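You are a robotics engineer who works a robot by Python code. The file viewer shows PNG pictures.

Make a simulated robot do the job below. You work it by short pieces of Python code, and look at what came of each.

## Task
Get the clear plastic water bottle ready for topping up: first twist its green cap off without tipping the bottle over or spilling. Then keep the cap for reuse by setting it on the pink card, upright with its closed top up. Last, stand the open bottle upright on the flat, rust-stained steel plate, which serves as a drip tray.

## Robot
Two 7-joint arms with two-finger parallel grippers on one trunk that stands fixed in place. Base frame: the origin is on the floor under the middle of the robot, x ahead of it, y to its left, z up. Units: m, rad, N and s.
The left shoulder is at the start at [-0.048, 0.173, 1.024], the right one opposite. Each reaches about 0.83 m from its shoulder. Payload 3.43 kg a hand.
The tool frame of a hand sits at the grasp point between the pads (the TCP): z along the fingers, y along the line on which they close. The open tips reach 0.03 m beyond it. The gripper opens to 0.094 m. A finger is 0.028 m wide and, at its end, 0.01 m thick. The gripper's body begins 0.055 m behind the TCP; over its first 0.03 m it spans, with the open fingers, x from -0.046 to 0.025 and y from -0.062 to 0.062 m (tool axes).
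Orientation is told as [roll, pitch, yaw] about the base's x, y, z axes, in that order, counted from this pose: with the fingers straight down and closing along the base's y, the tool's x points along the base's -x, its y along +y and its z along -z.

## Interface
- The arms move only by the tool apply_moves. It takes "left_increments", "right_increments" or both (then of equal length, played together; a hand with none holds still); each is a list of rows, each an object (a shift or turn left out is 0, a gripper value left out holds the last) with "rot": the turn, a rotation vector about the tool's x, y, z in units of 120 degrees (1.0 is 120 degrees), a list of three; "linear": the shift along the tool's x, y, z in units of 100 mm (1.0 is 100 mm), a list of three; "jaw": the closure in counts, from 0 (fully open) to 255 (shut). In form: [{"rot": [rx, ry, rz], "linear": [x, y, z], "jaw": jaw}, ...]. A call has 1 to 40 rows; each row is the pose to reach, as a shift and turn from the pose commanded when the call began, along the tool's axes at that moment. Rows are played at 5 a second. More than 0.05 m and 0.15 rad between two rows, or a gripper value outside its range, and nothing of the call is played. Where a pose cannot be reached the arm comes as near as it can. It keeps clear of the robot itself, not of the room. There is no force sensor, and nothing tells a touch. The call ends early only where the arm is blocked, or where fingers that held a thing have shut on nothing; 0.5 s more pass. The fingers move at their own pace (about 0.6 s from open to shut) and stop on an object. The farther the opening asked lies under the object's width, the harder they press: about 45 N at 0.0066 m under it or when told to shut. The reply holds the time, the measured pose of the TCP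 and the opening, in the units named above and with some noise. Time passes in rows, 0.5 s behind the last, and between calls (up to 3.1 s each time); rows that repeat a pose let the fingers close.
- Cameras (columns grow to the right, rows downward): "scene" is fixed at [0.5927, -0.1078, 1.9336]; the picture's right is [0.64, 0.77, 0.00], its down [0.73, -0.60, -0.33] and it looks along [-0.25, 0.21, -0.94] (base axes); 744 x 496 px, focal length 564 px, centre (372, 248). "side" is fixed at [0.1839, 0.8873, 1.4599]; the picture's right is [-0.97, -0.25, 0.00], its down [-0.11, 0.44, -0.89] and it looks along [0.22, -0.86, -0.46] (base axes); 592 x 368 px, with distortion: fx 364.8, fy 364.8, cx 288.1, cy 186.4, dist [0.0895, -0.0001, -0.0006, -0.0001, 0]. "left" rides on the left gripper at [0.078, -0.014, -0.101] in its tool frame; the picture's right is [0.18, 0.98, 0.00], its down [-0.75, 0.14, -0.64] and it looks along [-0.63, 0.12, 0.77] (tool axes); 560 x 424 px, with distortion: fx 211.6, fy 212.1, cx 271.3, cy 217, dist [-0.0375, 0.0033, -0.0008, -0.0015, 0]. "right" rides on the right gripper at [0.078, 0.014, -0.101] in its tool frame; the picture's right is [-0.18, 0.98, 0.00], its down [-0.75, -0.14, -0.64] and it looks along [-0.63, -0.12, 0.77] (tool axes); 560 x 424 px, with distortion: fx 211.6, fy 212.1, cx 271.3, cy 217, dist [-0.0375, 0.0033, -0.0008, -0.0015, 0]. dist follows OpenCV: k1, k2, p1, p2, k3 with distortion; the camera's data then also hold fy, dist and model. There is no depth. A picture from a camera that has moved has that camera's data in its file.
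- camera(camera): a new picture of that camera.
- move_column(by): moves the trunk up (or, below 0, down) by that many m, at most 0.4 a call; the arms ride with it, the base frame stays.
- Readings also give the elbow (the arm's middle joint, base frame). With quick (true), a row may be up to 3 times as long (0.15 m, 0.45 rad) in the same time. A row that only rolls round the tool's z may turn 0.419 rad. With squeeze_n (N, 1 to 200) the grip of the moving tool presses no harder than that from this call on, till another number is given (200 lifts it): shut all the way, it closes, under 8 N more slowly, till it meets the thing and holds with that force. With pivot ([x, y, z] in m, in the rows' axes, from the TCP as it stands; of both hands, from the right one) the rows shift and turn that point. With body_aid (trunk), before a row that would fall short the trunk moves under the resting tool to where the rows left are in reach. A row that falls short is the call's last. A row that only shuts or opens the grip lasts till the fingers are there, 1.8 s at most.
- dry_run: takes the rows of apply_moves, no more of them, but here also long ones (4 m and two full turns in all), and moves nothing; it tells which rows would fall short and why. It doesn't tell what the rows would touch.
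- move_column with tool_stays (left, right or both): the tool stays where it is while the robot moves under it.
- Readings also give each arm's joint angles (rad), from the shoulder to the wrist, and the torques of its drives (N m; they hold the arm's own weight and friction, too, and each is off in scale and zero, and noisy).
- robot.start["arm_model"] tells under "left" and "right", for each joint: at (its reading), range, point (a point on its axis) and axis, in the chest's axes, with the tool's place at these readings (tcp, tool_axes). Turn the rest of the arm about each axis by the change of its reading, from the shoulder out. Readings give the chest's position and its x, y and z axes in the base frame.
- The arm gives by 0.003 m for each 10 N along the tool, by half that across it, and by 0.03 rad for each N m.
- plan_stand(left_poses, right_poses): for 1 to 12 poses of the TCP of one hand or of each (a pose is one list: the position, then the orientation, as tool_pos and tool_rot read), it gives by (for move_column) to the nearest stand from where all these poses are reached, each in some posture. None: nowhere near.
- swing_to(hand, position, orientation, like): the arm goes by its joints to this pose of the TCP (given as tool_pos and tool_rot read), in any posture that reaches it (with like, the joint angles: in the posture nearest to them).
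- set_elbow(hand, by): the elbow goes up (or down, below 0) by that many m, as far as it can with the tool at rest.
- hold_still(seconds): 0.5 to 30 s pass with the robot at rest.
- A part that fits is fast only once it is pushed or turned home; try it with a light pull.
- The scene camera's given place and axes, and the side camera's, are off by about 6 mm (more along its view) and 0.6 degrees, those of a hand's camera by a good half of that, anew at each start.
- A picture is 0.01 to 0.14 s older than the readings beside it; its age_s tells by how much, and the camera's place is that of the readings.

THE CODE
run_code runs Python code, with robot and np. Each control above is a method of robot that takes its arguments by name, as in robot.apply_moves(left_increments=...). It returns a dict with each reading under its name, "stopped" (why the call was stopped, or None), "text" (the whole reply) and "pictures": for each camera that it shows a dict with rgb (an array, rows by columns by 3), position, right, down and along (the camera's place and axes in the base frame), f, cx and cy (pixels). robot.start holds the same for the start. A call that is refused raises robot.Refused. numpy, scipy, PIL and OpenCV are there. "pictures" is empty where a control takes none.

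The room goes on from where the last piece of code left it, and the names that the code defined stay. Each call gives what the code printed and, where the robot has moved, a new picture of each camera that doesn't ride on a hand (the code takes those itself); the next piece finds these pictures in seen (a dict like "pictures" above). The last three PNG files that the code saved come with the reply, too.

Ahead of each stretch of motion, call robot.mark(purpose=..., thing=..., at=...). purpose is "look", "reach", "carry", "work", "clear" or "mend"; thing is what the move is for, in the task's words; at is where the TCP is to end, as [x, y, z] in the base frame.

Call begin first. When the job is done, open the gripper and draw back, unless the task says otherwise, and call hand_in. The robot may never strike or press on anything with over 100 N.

Request:
begin()

```text
The code runs in /workdir/runs/start0.
time: 0.0
left_tool_pos: [0.2015, 0.2187, 1.3007]
left_tool_rot: [0.002, -0.001, -0.001]
left_opening: 0.0941
left_joint angles: [0.794, -0.353, 0.836, 1.25, -0.101, 2.011, -0.045]
left_joint torques: [-1.06, -4.03, 0.6, -6.33, -0.04, -0.02, 0.0]
left_elbow: [-0.0505, 0.2042, 1.3491]
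right_tool_pos: [0.2951, -0.0306, 1.2406]
right_tool_rot: [0.0, -0.001, 0.0]
right_opening: 0.0939
right_joint angles: [-0.817, 0.281, -0.038, 1.122, -0.342, 1.881, 0.675]
right_joint torques: [-2.71, -8.99, 3.08, -4.47, 0.12, -0.07, -0.03]
right_elbow: [0.0779, -0.1926, 1.3252]
trunk travel left (down, up): [-0.299, 0.037]
chest position: [-0.0779, 0.0001, 1.0274]
chest axes: [[0.9922, 0.0004, -0.1245], [-0.0004, 1.0, 0.0], [0.1245, 0.0001, 0.9922]]
at 0 s; pictures: scene, side
```

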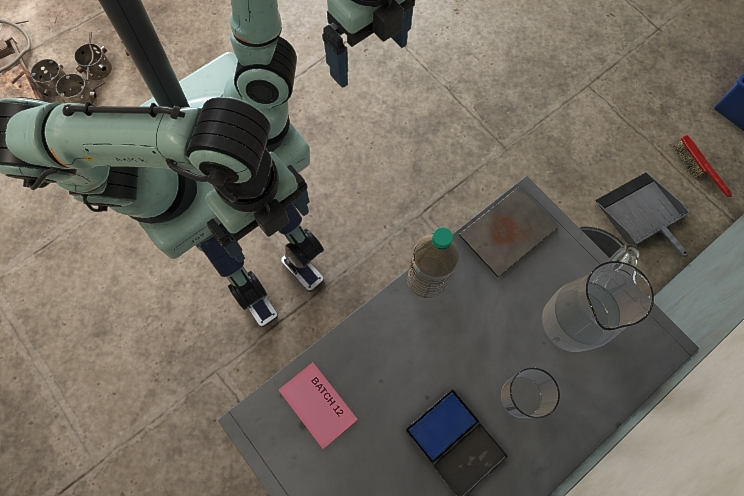

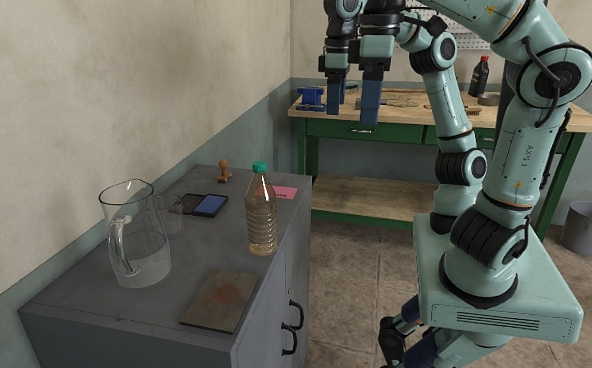

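```python
import numpy as np, cv2
from PIL import Image
s=robot.start
print(s.keys())
print(s['arm_model'])
for k,p in s['pictures'].items():
    print(k,{a:b for a,b in p.items() if a!='rgb'})
def save(img,name,sc=1,box=None):
    im=Image.fromarray(img)
    if box: im=im.crop(box)
    im=im.resize((int(im.width*sc),int(im.height*sc)),Image.LANCZOS); im.save(name)
save(s['pictures']['scene']['rgb'],'a.png',3,(260,150,680,496))
save(s['pictures']['side']['rgb'],'b.png',4,(80,130,340,368))
r=robot.camera(camera='right'); l=robot.camera(camera='left')
print(r['text'])
save(np.hstack([l['pictures']['left']['rgb'],r['pictures']['right']['rgb']]),'c.png',1.5)
```

```text
dict_keys(['stopped', 'text', 'time', 'left_tool_pos', 'left_tool_rot', 'left_opening', 'left_joint angles', 'left_joint torques', 'left_elbow', 'right_tool_pos', 'right_tool_rot', 'right_opening', 'right_joint angles', 'right_joint torques', 'right_elbow', 'trunk travel left (down, up)', 'chest position', 'chest axes', 'pictures', 'arm_model'])
{'left': {'at': [0.79395, -0.35273, 0.83514, 1.24966, -0.10105, 2.00992, -0.0452], 'range': [[-2.25147, 2.25147], [-1.46608, 2.05949], [-2.56563, 2.56563], [0.03491, 2.56563], [-2.86234, 2.86234], [-2.00713, 2.00713], [-3.00197, 3.00197]], 'point': [[0.03, 0.1192, -0.1485], [0.03, 0.1734, 0.0], [0.0066, 0.1822, 0.0934], [-0.0136, 0.2031, 0.32], [0.0477, 0.2099, 0.4008], [0.2186, 0.2181, 0.5089], [0.2273, 0.2181, 0.4395]], 'axis': [[0.0, 0.3429, 0.9394], [-0.7131, 0.6585, -0.2404], [0.2421, -0.0904, -0.966], [0.0092, 0.9958, -0.0909], [-0.8442, -0.041, -0.5345], [-0.0449, 0.999, -0.0056], [-0.1247, 0.0, 0.9922]], 'slides': [False, False, False, False, False, False, False], 'tcp': [0.2441, 0.2181, 0.3055], 'tool_axes': [[-0.9922, -0.0001, -0.1247], [-0.0001, 1.0, 0.0],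 [0.1247, 0.0, -0.9922]]}, 'right': {'at': [-0.81751, 0.2803, -0.0377, 1.1226, -0.34208, 1.88077, 0.67632], 'range': [[-2.25147, 2.25147], [-1.46608, 2.05949], [-2.56563, 2.56563], [0.03491, 2.56563], [-2.86234, 2.86234], [-2.00713, 2.00713], [-3.00197, 3.00197]], 'point': [[0.03, -0.1192, -0.1485], [0.03, -0.1734, 0.0], [0.0483, -0.187, 0.094], [0.1153, -0.1927, 0.3123], [0.1774, -0.1516, 0.3815], [0.3188, -0.031, 0.4616], [0.3276, -0.031, 0.3921]], 'axis': [[0.0, 0.3429, -0.9394], [-0.7294, 0.6426, 0.2346], [0.1893, -0.1399, 0.9719], [-0.7041, 0.6706, 0.2337], [0.6989, 0.5959, 0.3956], [-0.621, 0.7799, -0.0778], [0.1248, 0.0004, -0.9922]], 'slides': [False, False, False, False, False, False, False], 'tcp': [0.3444, -0.031, 0.2582], 'tool_axes': [[-0.9922, 0.0, -0.1248], [-0.0001, 1.0, 0.0004], [0.1248, 0.0004, -0.9922]]}}
scene {'position': array([ 0.5927, -0.1078,  1.9336]), 'right': array([0.6379, 0.7701, 0.    ]), 'down': array([ 0.727 , -0.6021, -0.33  ]), 'along': array([-0.2541,  0.2105, -0.944 ]), 'f': 564.5, 'cx': 372.0, 'cy': 248.0, 'age_s': 0.048}
right {'position': array([ 0.2186, -0.0167,  1.3413]), 'right': array([ 1.848e-01,  9.828e-01, -2.000e-04]), 'down': array([ 0.7533, -0.1415,  0.6424]), 'along': array([ 0.6312, -0.1189, -0.7665]), 'f': 211.6, 'cx': 271.3, 'cy': 217.0, 'fy': 212.1, 'dist': array([-0.0375,  0.0033, -0.0008, -0.0015,  0.    ]), 'model': 'radial', 'age_s': 0.038}
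left {'position': array([0.1241, 0.203 , 1.4005]), 'right': array([-1.861e-01,  9.825e-01, -4.000e-04]), 'down': array([0.7536, 0.143 , 0.6416]), 'along': array([ 0.6305,  0.1191, -0.767 ]), 'f': 211.6, 'cx': 271.3, 'cy': 217.0, 'fy': 212.1, 'dist': array([-0.0375,  0.0033, -0.0008, -0.0015,  0.    ]), 'model': 'radial', 'age_s': 0.046}
side {'position': array([0.1839, 0.8873, 1.4599]), 'right': array([-0.9685, -0.2489,  0.    ]), 'down': array([-0.1139,  0.4434, -0.889 ]), 'along': array([ 0.2212, -0.8611, -0.4579]), 'f': 364.8, 'cx': 288.1, 'cy': 186.4, 'fy': 364.8, 'dist': array([ 0.0895, -0.0001, -0.0006, -0.0001,  0.    ]), 'model': 'radial', 'age_s': 0.018}
taken
at 0 s; pictures: a.png, b.png, c.png
```

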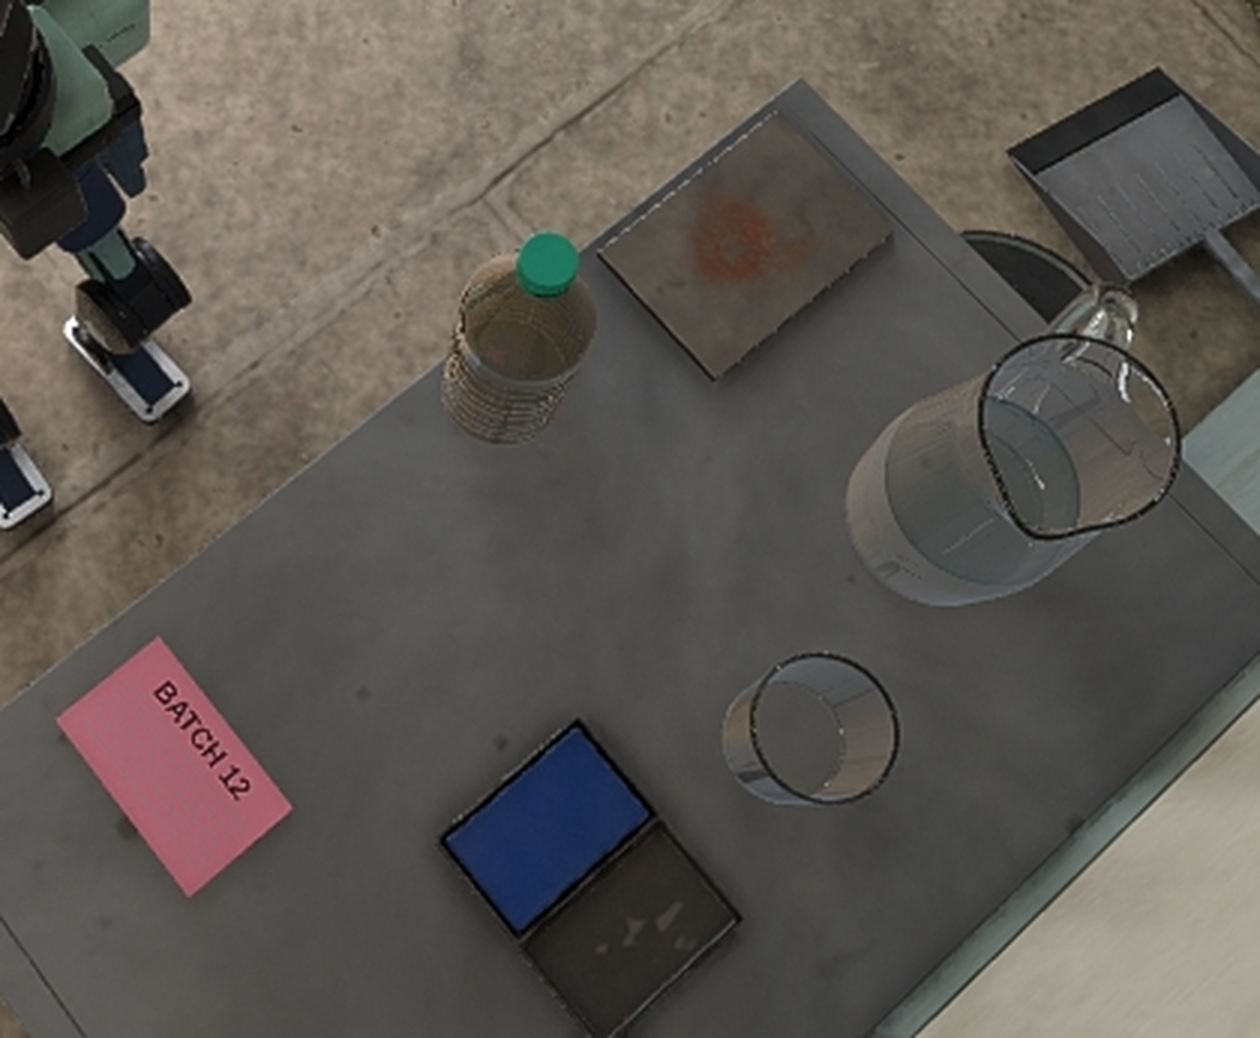

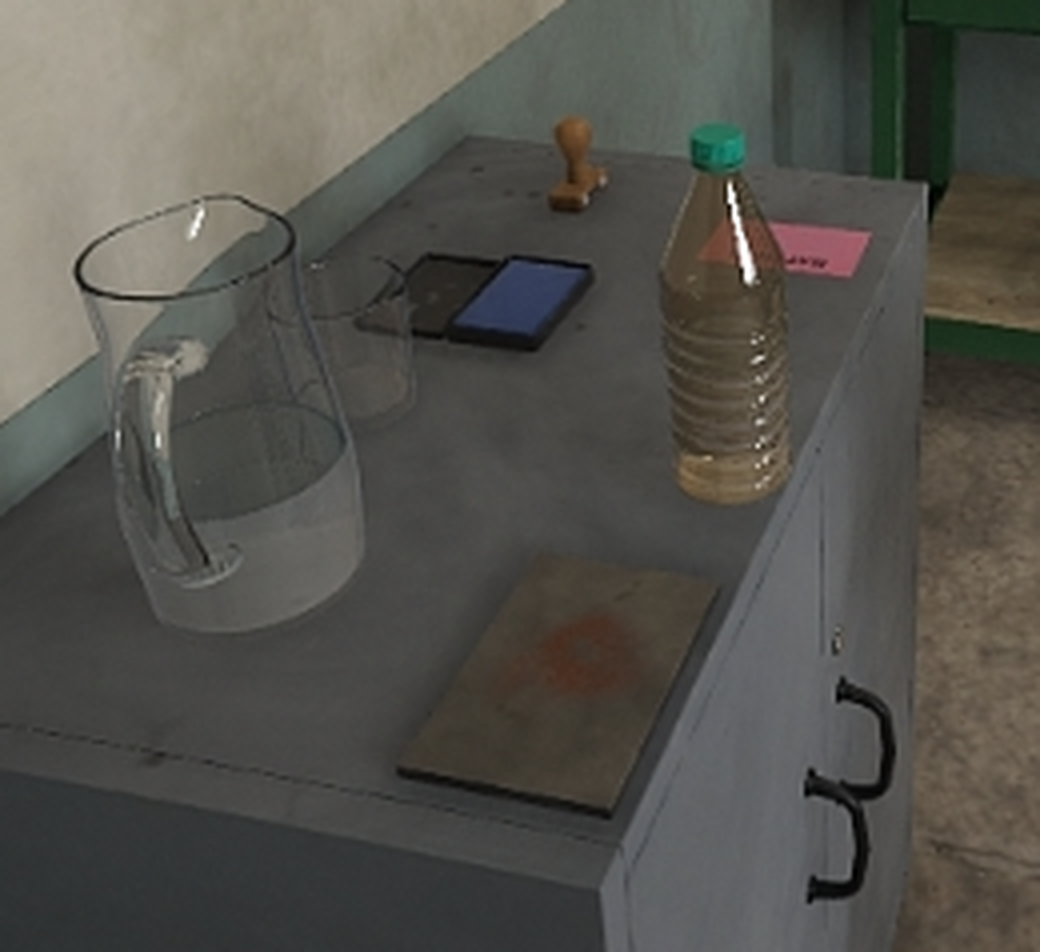

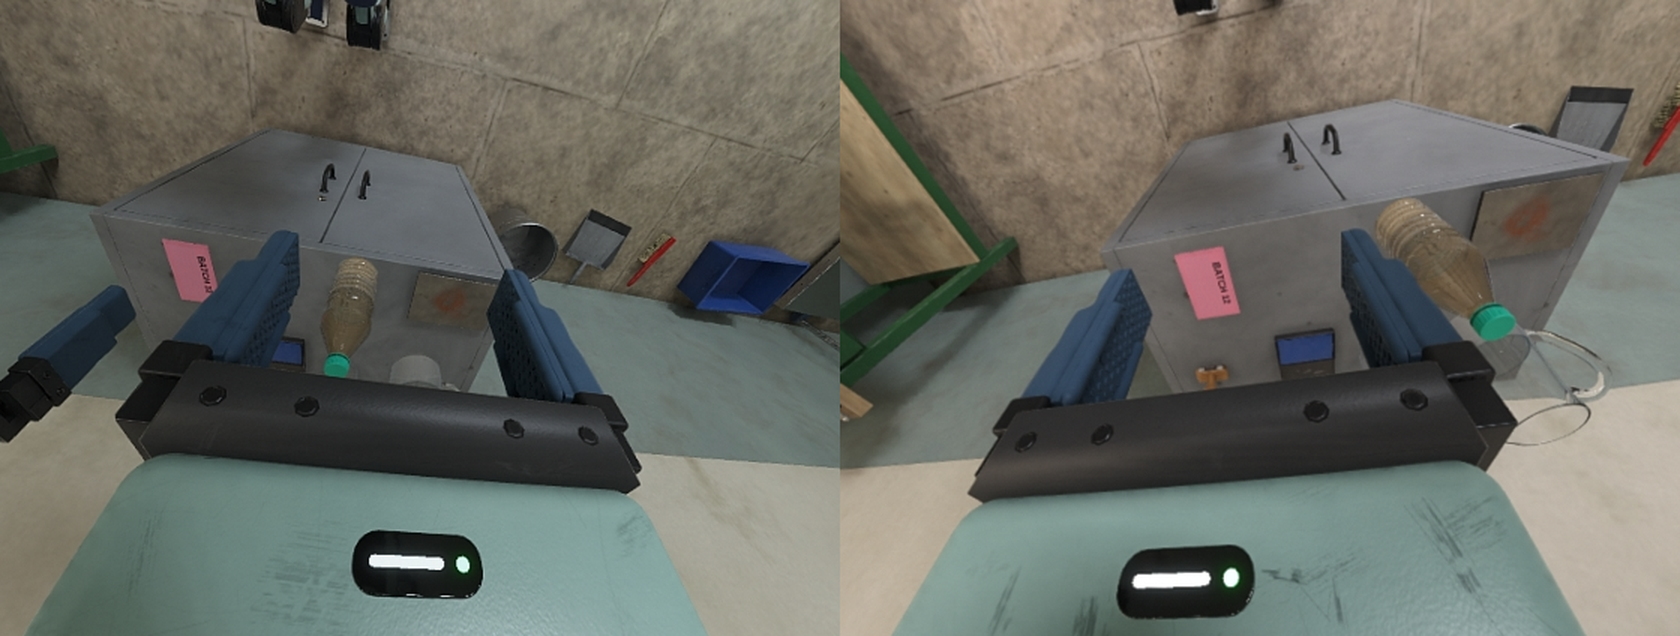

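```python
P0=dict(s['pictures'])
def K(p): return np.array([[p['f'],0,p['cx']],[0,p.get('fy',p['f']),p['cy']],[0,0,1.]])
def Rm(p): return np.array([p['right'],p['down'],p['along']])
def ray(p,uv):
    n=cv2.undistortPoints(np.array([[uv]],float),K(p),np.array(p.get('dist',np.zeros(5)),float))[0,0]
    d=Rm(p).T@np.array([n[0],n[1],1.]); return np.array(p['position']),d/np.linalg.norm(d)
def proj(p,X):
    X=np.atleast_2d(X).astype(float); c=(X-p['position'])@Rm(p).T
    uv,_=cv2.projectPoints(c,np.zeros(3),np.zeros(3),K(p),np.array(p.get('dist',np.zeros(5)),float)); return uv[:,0]
def tri(obs):
    A=np.zeros((3,3));b=np.zeros(3);rs=[ray(p,uv) for p,uv in obs]
    for o,d in rs:
        M=np.eye(3)-np.outer(d,d);A+=M;b+=M@o
    X=np.linalg.solve(A,b)
    return X,[round(float(np.linalg.norm(np.cross(X-o,d))),4) for o,d in rs]
def onz(p,uv,z):
    o,d=ray(p,uv); return o+d*(z-o[2])/d[2]
np.set_printoptions(precision=4,suppress=True)
def crop(p,c,w,sc,name=None):
    x0,y0=int(c[0]-w),int(c[1]-w)
    im=Image.fromarray(p['rgb']).crop((x0,y0,x0+2*w,y0+2*w)).resize((2*w*sc,2*w*sc),Image.BICUBIC)
    if name: im.save(name)
    return np.array(im)
S=lambda u,v:(260+(u+.5)/3-.5,150+(v+.5)/3-.5)
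D=lambda u,v:(80+(u+.5)/4-.5,130+(v+.5)/4-.5)
L=lambda u,v:((u+.5)/1.5-.5,(v+.5)/1.5-.5)
Rr=lambda u,v:((u-840+.5)/1.5-.5,(v+.5)/1.5-.5)
sc,sd,lf,rt=[P0[k] for k in('scene','side','left','right')]
print('cap top',tri([(sc,S(548,259)),(sd,D(718,134)),(lf,L(337,369)),(rt,Rr(1495,324))]))
print('cap top',tri([(sc,S(548,259)),(sd,D(718,134))]))
print('table corner',tri([(sc,S(801,79)),(sd,D(600,890)),(rt,Rr(1627,159))]))
print('table corner2',tri([(sc,(218,421)),(sd,D(925,184)),(rt,Rr(1102,253)),(lf,L(91,213))]))
print('plate a',tri([(sc,S(778,112)),(sd,D(611,809)),(rt,Rr(1602,174))]))
print('plate b',tri([(sc,S(598,255)),(sd,D(720,583)),(rt,Rr(1484,193)),(lf,L(421,273))]))
print('plate c',tri([(sc,S(716,378)),(sd,D(535,555)),(rt,Rr(1472,259)),(lf,L(408,318))]))
print('plate d',tri([(sc,S(893,234)),(sd,D(398,768))]))
print('card a',tri([(sc,S(159,637)),(sd,D(853,277)),(rt,Rr(1223,247)),(lf,L(208,245))]))
print('card b',tri([(sc,S(56,719)),(sd,D(872,232)),(rt,Rr(1174,254)),(lf,L(162,239))]))
print('card c',tri([(sc,S(190,897)),(rt,Rr(1197,319)),(lf,L(181,300))]))
print('card d',tri([(sc,S(293,808)),(rt,Rr(1240,313))]))
crop(sc,(434,262),45,10,'a.png');crop(sd,(261,208),55,9,'b.png');crop(rt,(405,180),60,8,'c.png')
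```

```text
cap top (array([0.4329, 0.1691, 1.1287]), [0.0044, 0.003, 0.0024, 0.0007])
cap top (array([0.4328, 0.1676, 1.1287]), [0.0036, 0.0036])
table corner (array([0.3967, 0.47  , 0.8912]), [0.0034, 0.0026, 0.001])
table corner2 (array([ 0.3978, -0.283 ,  0.8934]), [0.012, 0.0022, 0.0039, 0.0063])
plate a (array([0.4065, 0.4351, 0.9004]), [0.0035, 0.0019, 0.0024])
plate b (array([0.406 , 0.277 , 0.9019]), [0.0073, 0.0017, 0.0022, 0.005])
plate c (array([0.5134, 0.2796, 0.9017]), [0.0075, 0.0051, 0.0066, 0.0014])
plate d (array([0.5161, 0.4338, 0.8956]), [0.0027, 0.0027])
card a (array([ 0.4204, -0.0936,  0.8984]), [0.0087, 0.0022, 0.0039, 0.005])
card b (array([ 0.4207, -0.1701,  0.8992]), [0.0095, 0.0024, 0.0013, 0.0061])
card c (array([ 0.5476, -0.1698,  0.9031]), [0.0077, 0.0007, 0.0071])
card d (array([ 0.5441, -0.0953,  0.9079]), [0.0046, 0.0046])
at 0 s; pictures: a.png, b.png, c.png
```

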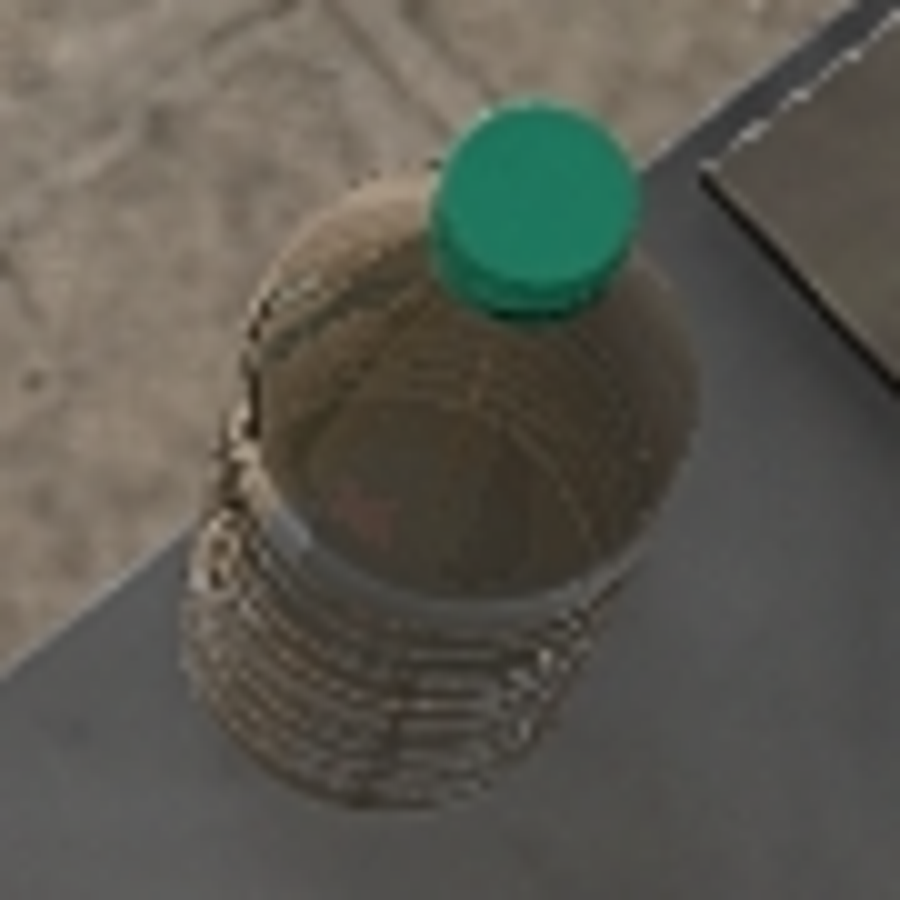

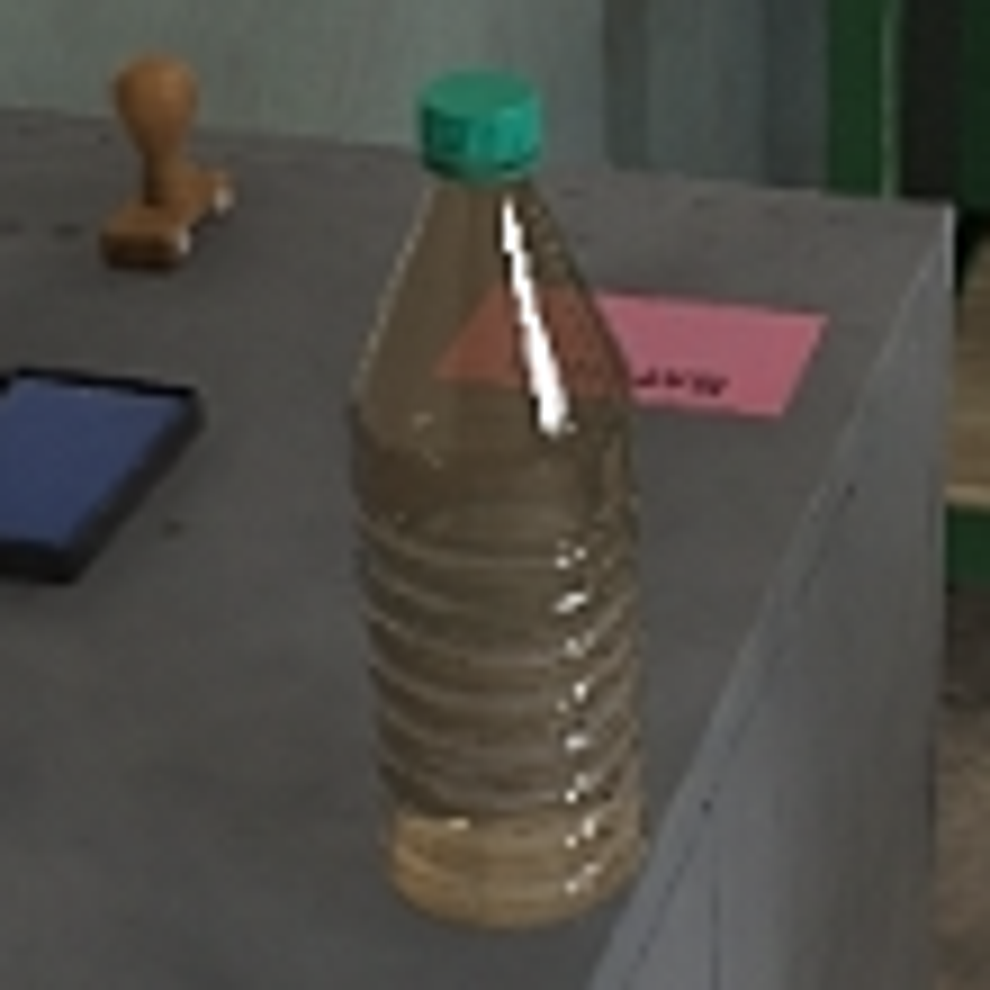

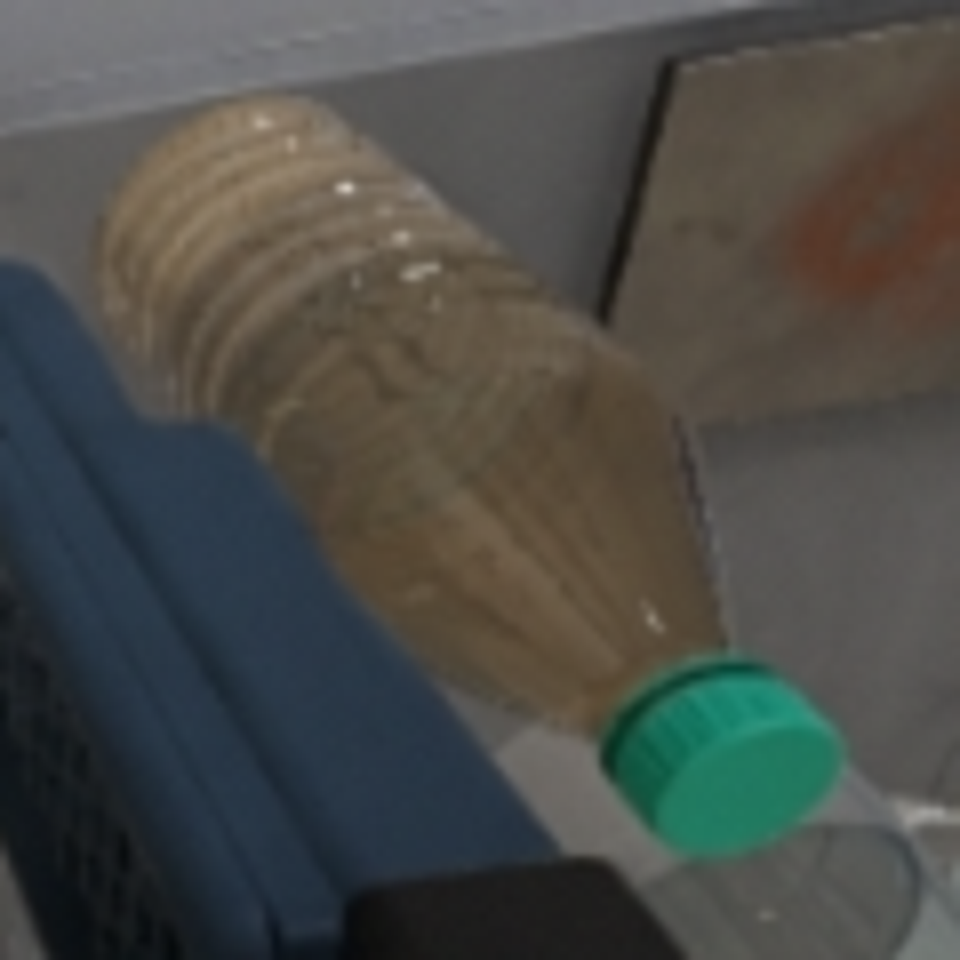

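```python
from scipy.spatial.transform import Rotation as Rot
from scipy.optimize import least_squares
R0=np.diag([-1.,1,-1])
def rpy2R(r): return Rot.from_euler('xyz',r).as_matrix()@R0
def R2rpy(R): return Rot.from_matrix(R@R0.T).as_euler('xyz')
AM=s['arm_model']
def fk(h,q,st=s,full=False):
    m=AM[h]; R=np.eye(3); t=np.zeros(3); pts=[]
    for i in range(7):
        a=np.array(m['axis'][i]);a/=np.linalg.norm(a); p=np.array(m['point'][i])
        pts.append(R@p+t)
        Ri=Rot.from_rotvec(a*(q[i]-m['at'][i])).as_matrix()
        t=R@(p-Ri@p)+t; R=R@Ri
    C=np.array(st['chest axes']).T; c=np.array(st['chest position'])
    pos=C@(R@np.array(m['tcp'])+t)+c; Rt=C@R@np.array(m['tool_axes']).T
    if full: return pos,Rt,np.array([C@p+c for p in pts])
    return pos,Rt
for h in('left','right'):
    print(fk(h,s[h+'_joint angles'],full=True))
def ik(h,pos,R,q0,st=s,w=0.01):
    lo,hi=np.array(AM[h]['range']).T
    q0=np.clip(q0,lo+.021,hi-.021)
    def f(q):
        p,Rt=fk(h,q,st); return np.r_[(p-pos)*10,Rot.from_matrix(Rt@R.T).as_rotvec()*3,w*(q-q0)]
    r=least_squares(f,q0,bounds=(lo+.02,hi-.02)); return r.x,np.linalg.norm(r.fun[:6])
def sideR(yaw,tilt=0,up=False):
    z=np.array([np.cos(yaw)*np.cos(tilt),np.sin(yaw)*np.cos(tilt),-np.sin(tilt)])
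    y=np.array([-np.sin(yaw),np.cos(yaw),0])*(-1 if up else 1)
    return np.c_[np.cross(y,z),y,z]
for up in (0,1):
  for tilt in (0,20,35):
    for yaw in (0,-20,-40,-60):
        R=sideR(np.radians(yaw),np.radians(tilt),up)
        q,e=ik('left',np.array([.433,.169,.99]),R,np.array(s['left_joint angles']))
        print(up,tilt,yaw,q.round(2),round(e,3),fk('left',q,full=True)[2][3])
for yaw in range(-180,181,45):
    q0=np.array(s['right_joint angles']); q0[6]-=np.radians(yaw)
    q,e=ik('right',np.array([.433,.169,1.13]),rpy2R([0,0,np.radians(yaw)]),q0)
    print(yaw,q.round(2),round(e,3),fk('right',q,full=True)[2][3])
```

```text
(array([0.202 , 0.218 , 1.3001]), array([[-1.    ,  0.0001, -0.001 ],
       [ 0.0001,  1.    ,  0.0002],
       [ 0.001 ,  0.0002, -1.    ]]), array([[-0.0667,  0.1193,  0.8763],
       [-0.0482,  0.1735,  1.0237],
       [-0.0598,  0.1823,  1.1192],
       [-0.0517,  0.2031,  1.3466],
       [ 0.0192,  0.2099,  1.4191],
       [ 0.2022,  0.218 ,  1.5051],
       [ 0.2021,  0.218 ,  1.4352]]))
(array([ 0.2962, -0.0308,  1.2405]), array([[-1.    , -0.0011, -0.0002],
       [-0.001 ,  1.    ,  0.    ],
       [ 0.0002,  0.0001, -1.    ]]), array([[-0.0666, -0.1191,  0.8763],
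       [-0.0481, -0.1733,  1.0237],
       [-0.0181, -0.1868,  1.1146],
       [ 0.0756, -0.1924,  1.3228],
       [ 0.1459, -0.1513,  1.3837],
       [ 0.2962, -0.0307,  1.4455],
       [ 0.2963, -0.0308,  1.3755]]))
0 0 0 [ 0.53  0.51  0.61  2.45 -0.06 -1.42 -0.62] 0.0 [0.147  0.3353 1.2259]
0 0 -20 [ 1.05  0.6   0.98  2.38 -0.57 -0.98 -0.58] 0.0 [0.0982 0.4088 1.1921]
0 0 -40 [ 1.39  1.2   1.51  2.18 -0.91 -0.13 -0.72] 0.0 [0.0418 0.4851 1.0218]
0 0 -60 [ 1.31  1.42  1.67  1.9  -0.43  0.51 -1.29] 0.0 [0.0603 0.4717 0.9567]
0 20 0 [ 0.42  0.26  0.57  2.4   0.3  -0.89 -0.65] 0.0 [0.0941 0.3038 1.2844]
0 20 -20 [ 0.88  0.26  0.85  2.34 -0.37 -0.58 -0.36] 0.0 [0.0715 0.339  1.2756]
0 20 -40 [ 1.36  0.75  1.46  2.16 -0.67 -0.03 -0.59] 0.0 [0.0509 0.4515 1.1583]
0 20 -60 [ 1.29  1.02  1.57  1.9  -0.41  0.52 -1.1 ] 0.0 [0.0697 0.4704 1.0795]
0 35 0 [ 0.33  0.16  0.51  2.28  0.77 -0.53 -1.  ] 0.0 [0.0714 0.2904 1.3015]
0 35 -20 [ 0.67  0.15  0.7   2.23 -0.18 -0.19 -0.4 ] 0.0 [0.0591 0.3084 1.2984]
0 35 -40 [ 1.27  0.51  1.39  2.07 -0.48  0.17 -0.58] 0.0 [0.0595 0.4054 1.2232]
0 35 -60 [ 1.21  0.73  1.43  1.85 -0.34  0.59 -1.03] 0.0 [0.0809 0.4354 1.1647]
1 0 0 [-1.14  1.87 -1.6   2.44 -2.84  1.29  1.43] 0.245 [ 0.1112 -0.1083  1.0053]
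1 0 -20 [ 0.63  0.41  0.47  2.38  2.53  1.14 -0.31] 0.0 [0.1185 0.3456 1.2422]
1 0 -40 [0.78 0.45 0.51 2.18 1.91 1.   0.09] 0.0 [0.1096 0.3675 1.2302]
1 0 -60 [0.85 0.56 0.58 1.91 1.33 1.05 0.53] 0.0 [0.12   0.3883 1.1991]
1 20 0 [ 0.72  0.34  0.92  2.4  -2.78  0.93 -0.8 ] 0.0 [0.0971 0.3347 1.2647]
1 20 -20 [ 0.49  0.19  0.41  2.34  2.66  0.63 -0.18] 0.0 [0.0757 0.3098 1.2906]
1 20 -40 [0.75 0.26 0.55 2.16 1.75 0.61 0.42] 0.0 [0.0793 0.3369 1.2731]
1 20 -60 [0.78 0.39 0.57 1.9  1.08 0.81 0.86] 0.0 [0.101  0.3592 1.2438]
1 35 0 [ 0.77  0.26  1.03  2.28 -2.28  0.63 -1.18] 0.0 [0.0771 0.3239 1.2822]
1 35 -20 [ 1.17  0.34  1.31  2.23  0.73 -0.27  1.7 ] 0.0 [0.0592 0.3648 1.2626]
1 35 -40 [0.73 0.2  0.64 2.08 1.18 0.35 1.07] 0.0 [0.0685 0.3234 1.2866]
1 35 -60 [0.66 0.31 0.53 1.85 0.74 0.7  1.25] 0.0 [0.0949 0.3363 1.2649]
-180 [-1.18  1.47 -2.24  1.01  1.5   1.99  2.98] 0.943 [0.1171 0.0746 1.152 ]
-135 [-0.84  1.11 -0.34  0.23 -0.05  1.88  2.98] 0.37 [ 0.1846 -0.0078  1.1775]
-90 [-0.8   1.1  -0.05  0.23 -0.32  1.89  2.23] 0.37 [ 0.1846 -0.0078  1.1775]
-45 [-0.8   1.1  -0.05  0.23 -0.32  1.89  1.44] 0.37 [ 0.1846 -0.0078  1.1775]
0 [-0.8   1.1  -0.05  0.23 -0.32  1.89  0.66] 0.37 [ 0.1846 -0.0078  1.1775]
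45 [-0.81  1.1  -0.05  0.23 -0.32  1.89 -0.13] 0.37 [ 0.1845 -0.0078  1.1775]
90 [-0.8   1.1  -0.05  0.23 -0.32  1.89 -0.91] 0.37 [ 0.1845 -0.0078  1.1775]
135 [-0.8   1.1  -0.04  0.23 -0.32  1.89 -1.7 ] 0.369 [ 0.1846 -0.0078  1.1775]
180 [-0.8   1.1  -0.01  0.23 -0.36  1.89 -2.48] 0.369 [ 0.1846 -0.0078  1.1775]
at 0 s; pictures: none, as the robot has not moved
```

```python
def ps(**k):
    try:
        r=robot.plan_stand(**k); return r['text']
    except Exception as e: return repr(e)
for z in (1.13,1.16,1.19):
    print(z,ps(right_poses=[[.433,.169,z,0,0,0]]))
for y in (0.14,.12,.1,.08,.05):
    print(y,ps(right_poses=[[.433,y,1.14,0,0,0],[.433,y,1.18,0,0,0]]))
print(ps(right_poses=[[.484,-.132,.925,0,0,0]]))
print(ps(left_poses=[[.484,-.132,.925,0,0,0]]))
def cur(h,st): return np.array(st[h+'_tool_pos']),rpy2R(st[h+'_tool_rot'])
def row(p0,R0_,p,R,jaw=None):
    d={'linear':(R0_.T@(np.array(p)-p0)*10).tolist(),'rot':(Rot.from_matrix(R0_.T@R).as_rotvec()/np.radians(120)).tolist()}
    if jaw is not None: d['jaw']=jaw
    return d
p,R=cur('right',s)
print(robot.dry_run(right_increments=[row(p,R,[.433,.169,1.17],R),row(p,R,[.433,.169,1.135],R)]))
```

```text
1.13 by: None
1.16 by: None
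1.19 by: None
0.14 by: None
0.12 by: None
0.1 by: None
0.08 by: None
0.05 by: None
by: 0.0
by: None
{'stopped': None, 'text': 'right hand would fall short: row 1, 2 (row 1: joint 6 at its end (1 is at the shoulder); short by 0.115 m and 0.0 rad; no clear posture reaches the last pose from here; it does with the tool turned by [0.367, -0.367, 0.0] rad about the base axes; with body_aid the robot looks for a place from which the rows are in reach)', 'right hand would fall short': 'row 1, 2 (row 1: joint 6 at its end (1 is at the shoulder); short by 0.115 m and 0.0 rad; no clear posture reaches the last pose from here; it does with the tool turned by [0.367, -0.367, 0.0] rad about the base axes; with body_aid the robot looks for a place from which the rows are in reach)', 'pictures': {}}
at 0 s; pictures: scene, side
```

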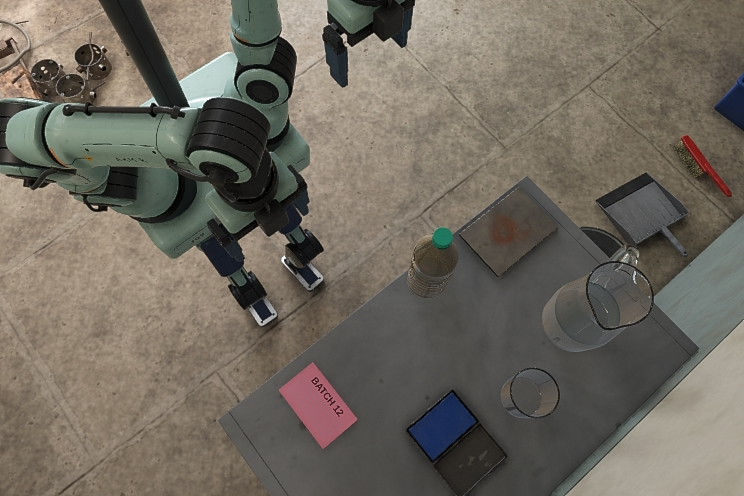

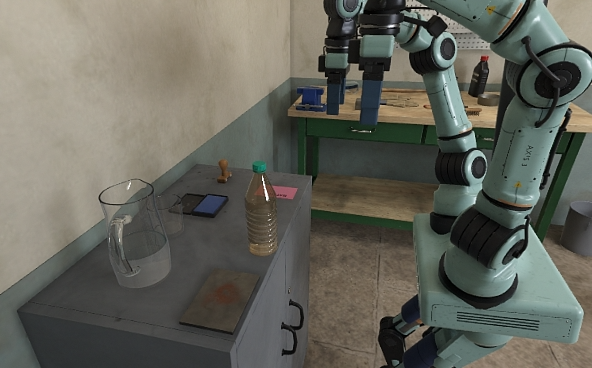

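```python
for z in (1.14,1.18):
  for x in (.30,.33,.36,.39,.42,.44):
    print(z,x,[(y,ps(right_poses=[[x,y,z,0,0,0]])[4:]) for y in (-.08,-.04,0,.04,.08,.12,.16)])
print('left cap',ps(left_poses=[[.433,.169,1.14,0,0,0]]),ps(left_poses=[[.433,.169,1.17,0,0,0]]))
for x in (.44,.46,.484):
    print(x,[ps(right_poses=[[x,-.132,z,0,0,0]]) for z in (.92,1.0,1.08,1.16)],ps(left_poses=[[x,-.115,.925,0,0,0]]))
```

```text
1.14 0.3 [(-0.08, '0.0'), (-0.04, '0.0'), (0, '0.0'), (0.04, '0.0'), (0.08, '0.0'), (0.12, '0.0'), (0.16, '0.0')]
1.14 0.33 [(-0.08, '0.0'), (-0.04, '0.0'), (0, '0.0'), (0.04, '0.0'), (0.08, '0.0'), (0.12, '0.0'), (0.16, 'None')]
1.14 0.36 [(-0.08, '0.0'), (-0.04, '0.0'), (0, '0.0'), (0.04, '0.0'), (0.08, '0.0'), (0.12, 'None'), (0.16, 'None')]
1.14 0.39 [(-0.08, '0.0'), (-0.04, '0.0'), (0, '0.0'), (0.04, '0.0'), (0.08, 'None'), (0.12, 'None'), (0.16, 'None')]
1.14 0.42 [(-0.08, '0.0'), (-0.04, '0.0'), (0, 'None'), (0.04, 'None'), (0.08, 'None'), (0.12, 'None'), (0.16, 'None')]
1.14 0.44 [(-0.08, '0.0'), (-0.04, 'None'), (0, 'None'), (0.04, 'None'), (0.08, 'None'), (0.12, 'None'), (0.16, 'None')]
1.18 0.3 [(-0.08, '0.0'), (-0.04, '0.0'), (0, '0.0'), (0.04, '0.0'), (0.08, '0.0'), (0.12, '0.0'), (0.16, 'None')]
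1.18 0.33 [(-0.08, '0.0'), (-0.04, '0.0'), (0, '0.0'), (0.04, '0.0'), (0.08, '0.0'), (0.12, 'None'), (0.16, 'None')]
1.18 0.36 [(-0.08, '0.0'), (-0.04, '0.0'), (0, '0.0'), (0.04, '0.0'), (0.08, 'None'), (0.12, 'None'), (0.16, 'None')]
1.18 0.39 [(-0.08, '0.0'), (-0.04, '0.0'), (0, 'None'), (0.04, 'None'), (0.08, 'None'), (0.12, 'None'), (0.16, 'None')]
1.18 0.42 [(-0.08, 'None'), (-0.04, 'None'), (0, 'None'), (0.04, 'None'), (0.08, 'None'), (0.12, 'None'), (0.16, 'None')]
1.18 0.44 [(-0.08, 'None'), (-0.04, 'None'), (0, 'None'), (0.04, 'None'), (0.08, 'None'), (0.12, 'None'), (0.16, 'None')]
left cap by: 0.0 by: None
0.44 ['by: 0.0', 'by: 0.0', 'by: 0.0', 'by: None'] by: 0.0
0.46 ['by: 0.0', 'by: 0.0', 'by: 0.0', 'by: None'] by: None
0.484 ['by: 0.0', 'by: 0.0', 'by: None', 'by: None'] by: None
at 0 s; pictures: scene, side
```

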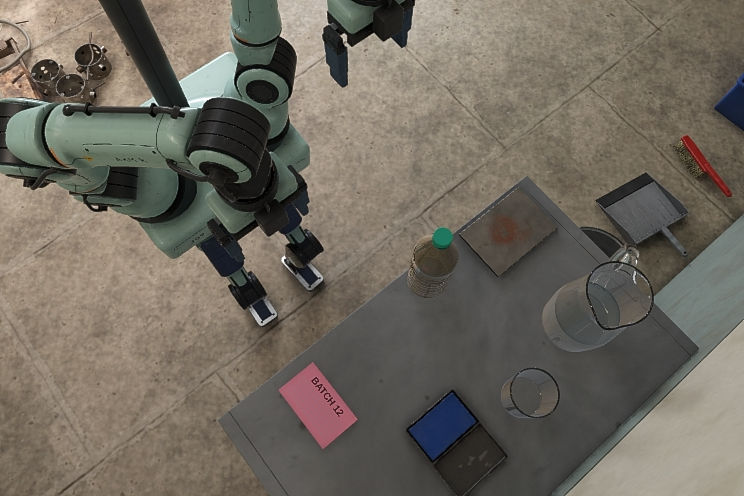

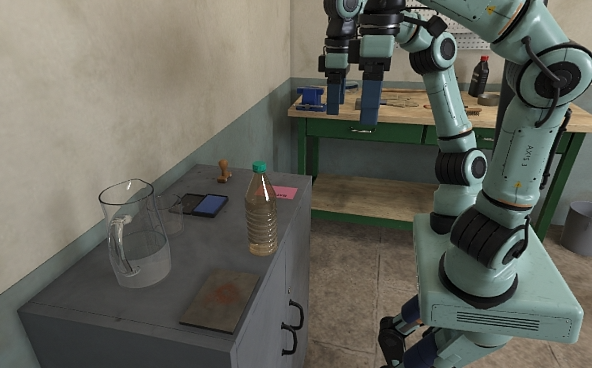

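```python
def avgpic(name,n=6):
    ps_=[robot.camera(camera=name)['pictures'][name] for _ in range(n)]
    p=dict(ps_[0]); p['rgb']=np.mean([q['rgb'].astype(float) for q in ps_],0).round().astype(np.uint8)
    for k in('position','right','down','along'): p[k]=np.mean([q[k] for q in ps_],0)
    return p
A0={k:avgpic(k,4) for k in('scene','side','left','right')}
print(robot.camera(camera='side').keys())
feat={
'cap':dict(scene=S(548,259),side=D(718,134),left=L(337,369),right=Rr(1495,324)),
't1':dict(scene=S(801,79),side=D(600,890),right=Rr(1627,159)),
't2':dict(scene=(218,421),side=D(925,184),right=Rr(1102,253),left=L(91,213)),
't3':dict(scene=(698,350),side=(17,311)),
'pa':dict(scene=S(778,112),side=D(611,809),right=Rr(1602,174)),
'pb':dict(scene=S(598,255),side=D(720,583),right=Rr(1484,193),left=L(421,273)),
'pc':dict(scene=S(716,378),side=D(535,555),right=Rr(1472,259),left=L(408,318)),
'pd':dict(scene=S(893,234),side=D(398,768)),
'ca':dict(scene=S(159,637),side=D(853,277),right=Rr(1223,247),left=L(208,245)),
'cb':dict(scene=S(56,719),side=D(872,232),right=Rr(1174,254),left=L(162,239)),
'cc':dict(scene=S(190,897),right=Rr(1197,319),left=L(181,300)),
'cd':dict(scene=S(293,808),right=Rr(1240,313))}
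def sheet(items,name,w=10,sc_=9,cols=8):
    T=[]
    for lab,p,uv in items:
        c=(int(round(uv[0])),int(round(uv[1])))
        im=crop(p,c,w,sc_).astype(float); im=np.clip(im*1.5,0,255).astype(np.uint8).copy()
        x=int((uv[0]-(c[0]-w)+.5)*sc_);y=int((uv[1]-(c[1]-w)+.5)*sc_)
        cv2.circle(im,(x,y),2,(255,255,0),-1); cv2.putText(im,lab,(2,14),0,.45,(0,255,255),1); T.append(im)
    while len(T)%cols: T.append(T[0]*0)
    Image.fromarray(np.vstack([np.hstack(T[i:i+cols]) for i in range(0,len(T),cols)])).save(name)
sheet([(f+' '+c,A0[c],uv) for f,o in feat.items() for c,uv in o.items()],'a.png')
```

```text
dict_keys(['stopped', 'text', 'taken', 'pictures'])
at 0 s; pictures: a.png
```

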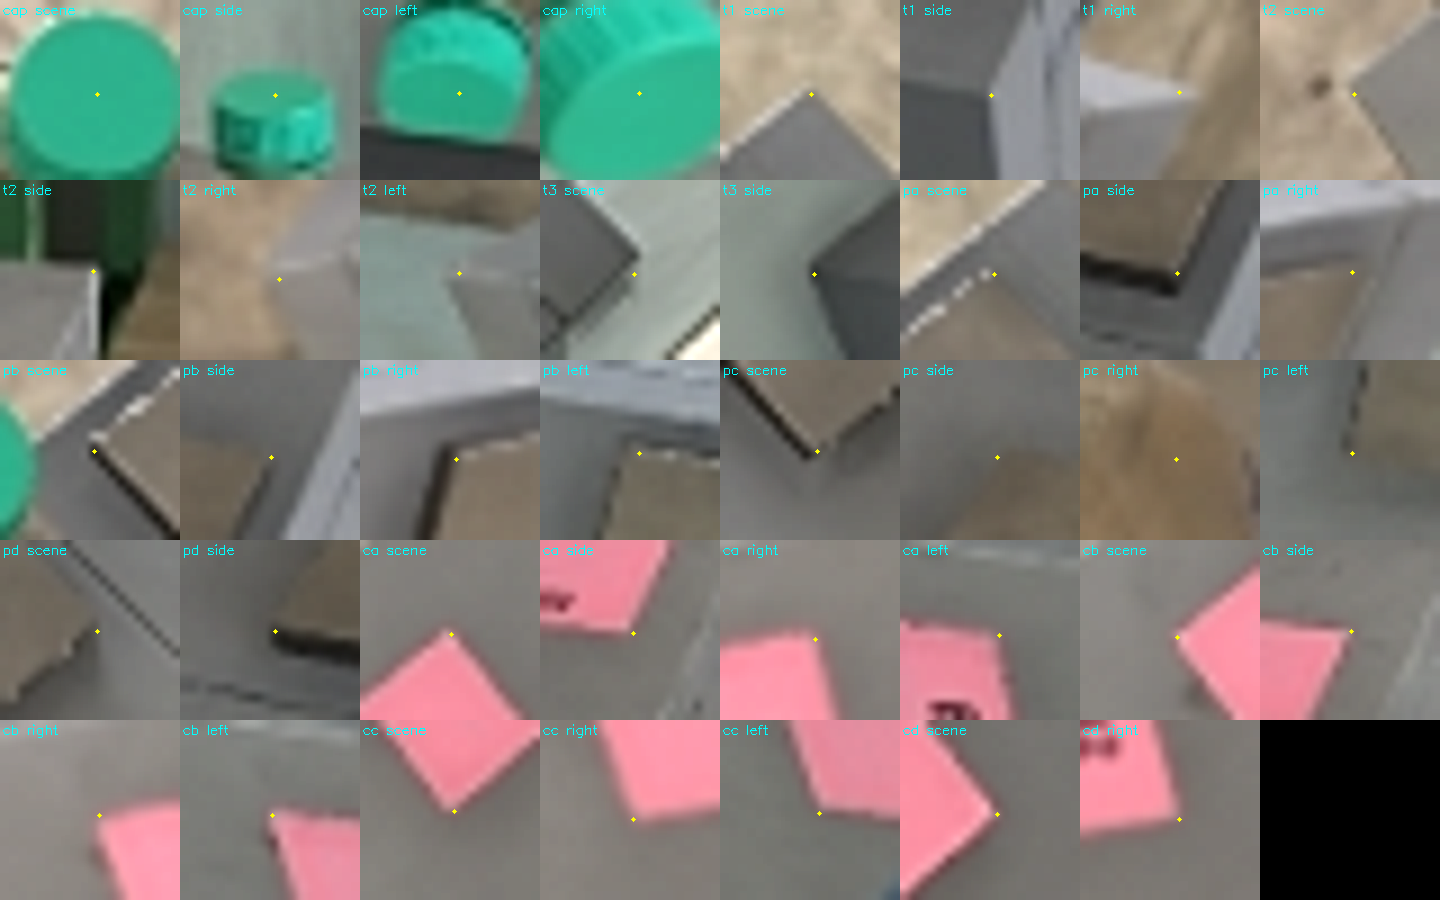

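```python
adj={('cap','left'):(-7,8),('cap','right'):(0,22),('cap','side'):(-2,-3),('t1','scene'):(0,-5),('t1','right'):(22,3),('t2','side'):(6,-6),('t2','right'):(-10,-3),('t2','left'):(-16,-5),('t3','scene'):(7,-17),('pa','right'):(5,-12),('pa','side'):(2,3),('pb','right'):(-4,-8),('pb','left'):(-12,-4),('ca','right'):(0,-8),('ca','scene'):(-3,-4),('cb','right'):(-4,-7),('cb','left'):(0,-5),('cc','right'):(0,4),('cc','left'):(-2,-6),('cc','scene'):(-4,0)}
F={f:{c:(uv[0]+adj.get((f,c),(0,0))[0]/9,uv[1]+adj.get((f,c),(0,0))[1]/9) for c,uv in o.items()} for f,o in feat.items()}
del F['pc']['right']
def corr(p,d):
    q=dict(p); R=Rm(p); u,_,vt=np.linalg.svd(R); R=u@vt
    q['position']=np.array(p['position'])+R.T@d[:3]
    R2=Rot.from_rotvec(d[3:]).as_matrix()@R
    q['right'],q['down'],q['along']=R2; return q
cams=['scene','side','left','right']
sig={'scene':np.r_[.004,.004,.007,[.006]*3],'side':np.r_[.004,.004,.007,[.006]*3],'left':np.r_[.002,.002,.004,[.0035]*3],'right':np.r_[.002,.002,.004,[.0035]*3]}
names=list(F)
X0=np.array([tri([(A0[c],uv) for c,uv in F[f].items()])[0] for f in names])
def res(x):
    d=x[:24].reshape(4,6);X=x[26:].reshape(-1,3);zt,zp=x[24:26];r=[]
    C={c:corr(A0[c],d[i]) for i,c in enumerate(cams)}
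    for i,c in enumerate(cams): r+=list(d[i]/sig[c])
    for j,f in enumerate(names):
        for c,uv in F[f].items(): r+=list((proj(C[c],X[j])[0]-uv)/.5)
        if f[0]=='t': r.append((X[j,2]-zt)/.0005)
        elif f[0]=='p': r.append((X[j,2]-zp)/.0003)
        elif f!='cap': r.append((X[j,2]-zt-.0005)/.0003)
    return np.array(r)
o=least_squares(res,np.r_[np.zeros(24),.895,.9,X0.ravel()])
cov=np.linalg.inv(o.jac.T@o.jac);sdv=np.sqrt(np.diag(cov))
DC={c:o.x[6*i:6*i+6] for i,c in enumerate(cams)}
print(o.cost,DC,o.x[24:26],sdv[24:29]); XF=dict(zip(names,o.x[26:].reshape(-1,3)));print(XF)
def overlay(p,circles,c,w,sc_,pts=()):
    im=crop(p,c,w,sc_).copy(); x0,y0=int(c[0]-w),int(c[1]-w)
    th=np.linspace(0,2*np.pi,48)
    for cen,r in circles:
        uv=proj(p,np.array(cen)+r*np.c_[np.cos(th),np.sin(th),0*th])
        for u,v in uv: cv2.circle(im,(int((u-x0+.5)*sc_),int((v-y0+.5)*sc_)),1,(255,255,0),-1)
    for X in pts:
        u,v=proj(p,X)[0]; cv2.circle(im,(int((u-x0+.5)*sc_),int((v-y0+.5)*sc_)),2,(255,0,0),-1)
    return im
bx,by,zc=XF['cap'];zt=o.x[24]
circ=[([bx,by,zc],.0155),([bx,by,zc-.016],.0155),([bx,by,zt+.006],.036),([bx,by,1.045],.037)]
C0={c:corr(A0[c],DC[c]) for c in cams}
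Image.fromarray(overlay(C0['side'],circ,(261,208),55,9)).save('a.png')
Image.fromarray(np.hstack([overlay(C0['scene'],circ,(434,262),48,7),overlay(C0['left'],circ,(232,210),48,7)])).save('b.png')
Image.fromarray(overlay(C0['right'],circ,(405,180),60,8)).save('c.png')
```

```text
23.998080117964 {'scene': array([ 0.0021,  0.0032,  0.0023,  0.0014, -0.0065,  0.0098]), 'side': array([ 0.0029, -0.0006, -0.0018,  0.002 ,  0.0035, -0.0084]), 'left': array([-0.0003,  0.0001, -0.0023, -0.0003,  0.0005, -0.0027]), 'right': array([ 0.0005, -0.0002,  0.0008, -0.0006,  0.0014, -0.0018])} [0.8926 0.8981] [0.0039 0.0038 0.0023 0.0016 0.0026]
{'cap': array([0.4368, 0.169 , 1.129 ]), 't1': array([0.3997, 0.4741, 0.8925]), 't2': array([ 0.4   , -0.2843,  0.8922]), 't3': array([0.8525, 0.4731, 0.8923]), 'pa': array([0.4091, 0.4383, 0.8981]), 'pb': array([0.4089, 0.2776, 0.8981]), 'pc': array([0.5195, 0.2791, 0.8981]), 'pd': array([0.5202, 0.4372, 0.8981]), 'ca': array([ 0.4236, -0.0937,  0.8931]), 'cb': array([ 0.4237, -0.1711,  0.8931]), 'cc': array([ 0.5538, -0.1713,  0.8932]), 'cd': array([ 0.5534, -0.0933,  0.8931])}
at 0 s; pictures: a.png, b.png, c.png
```

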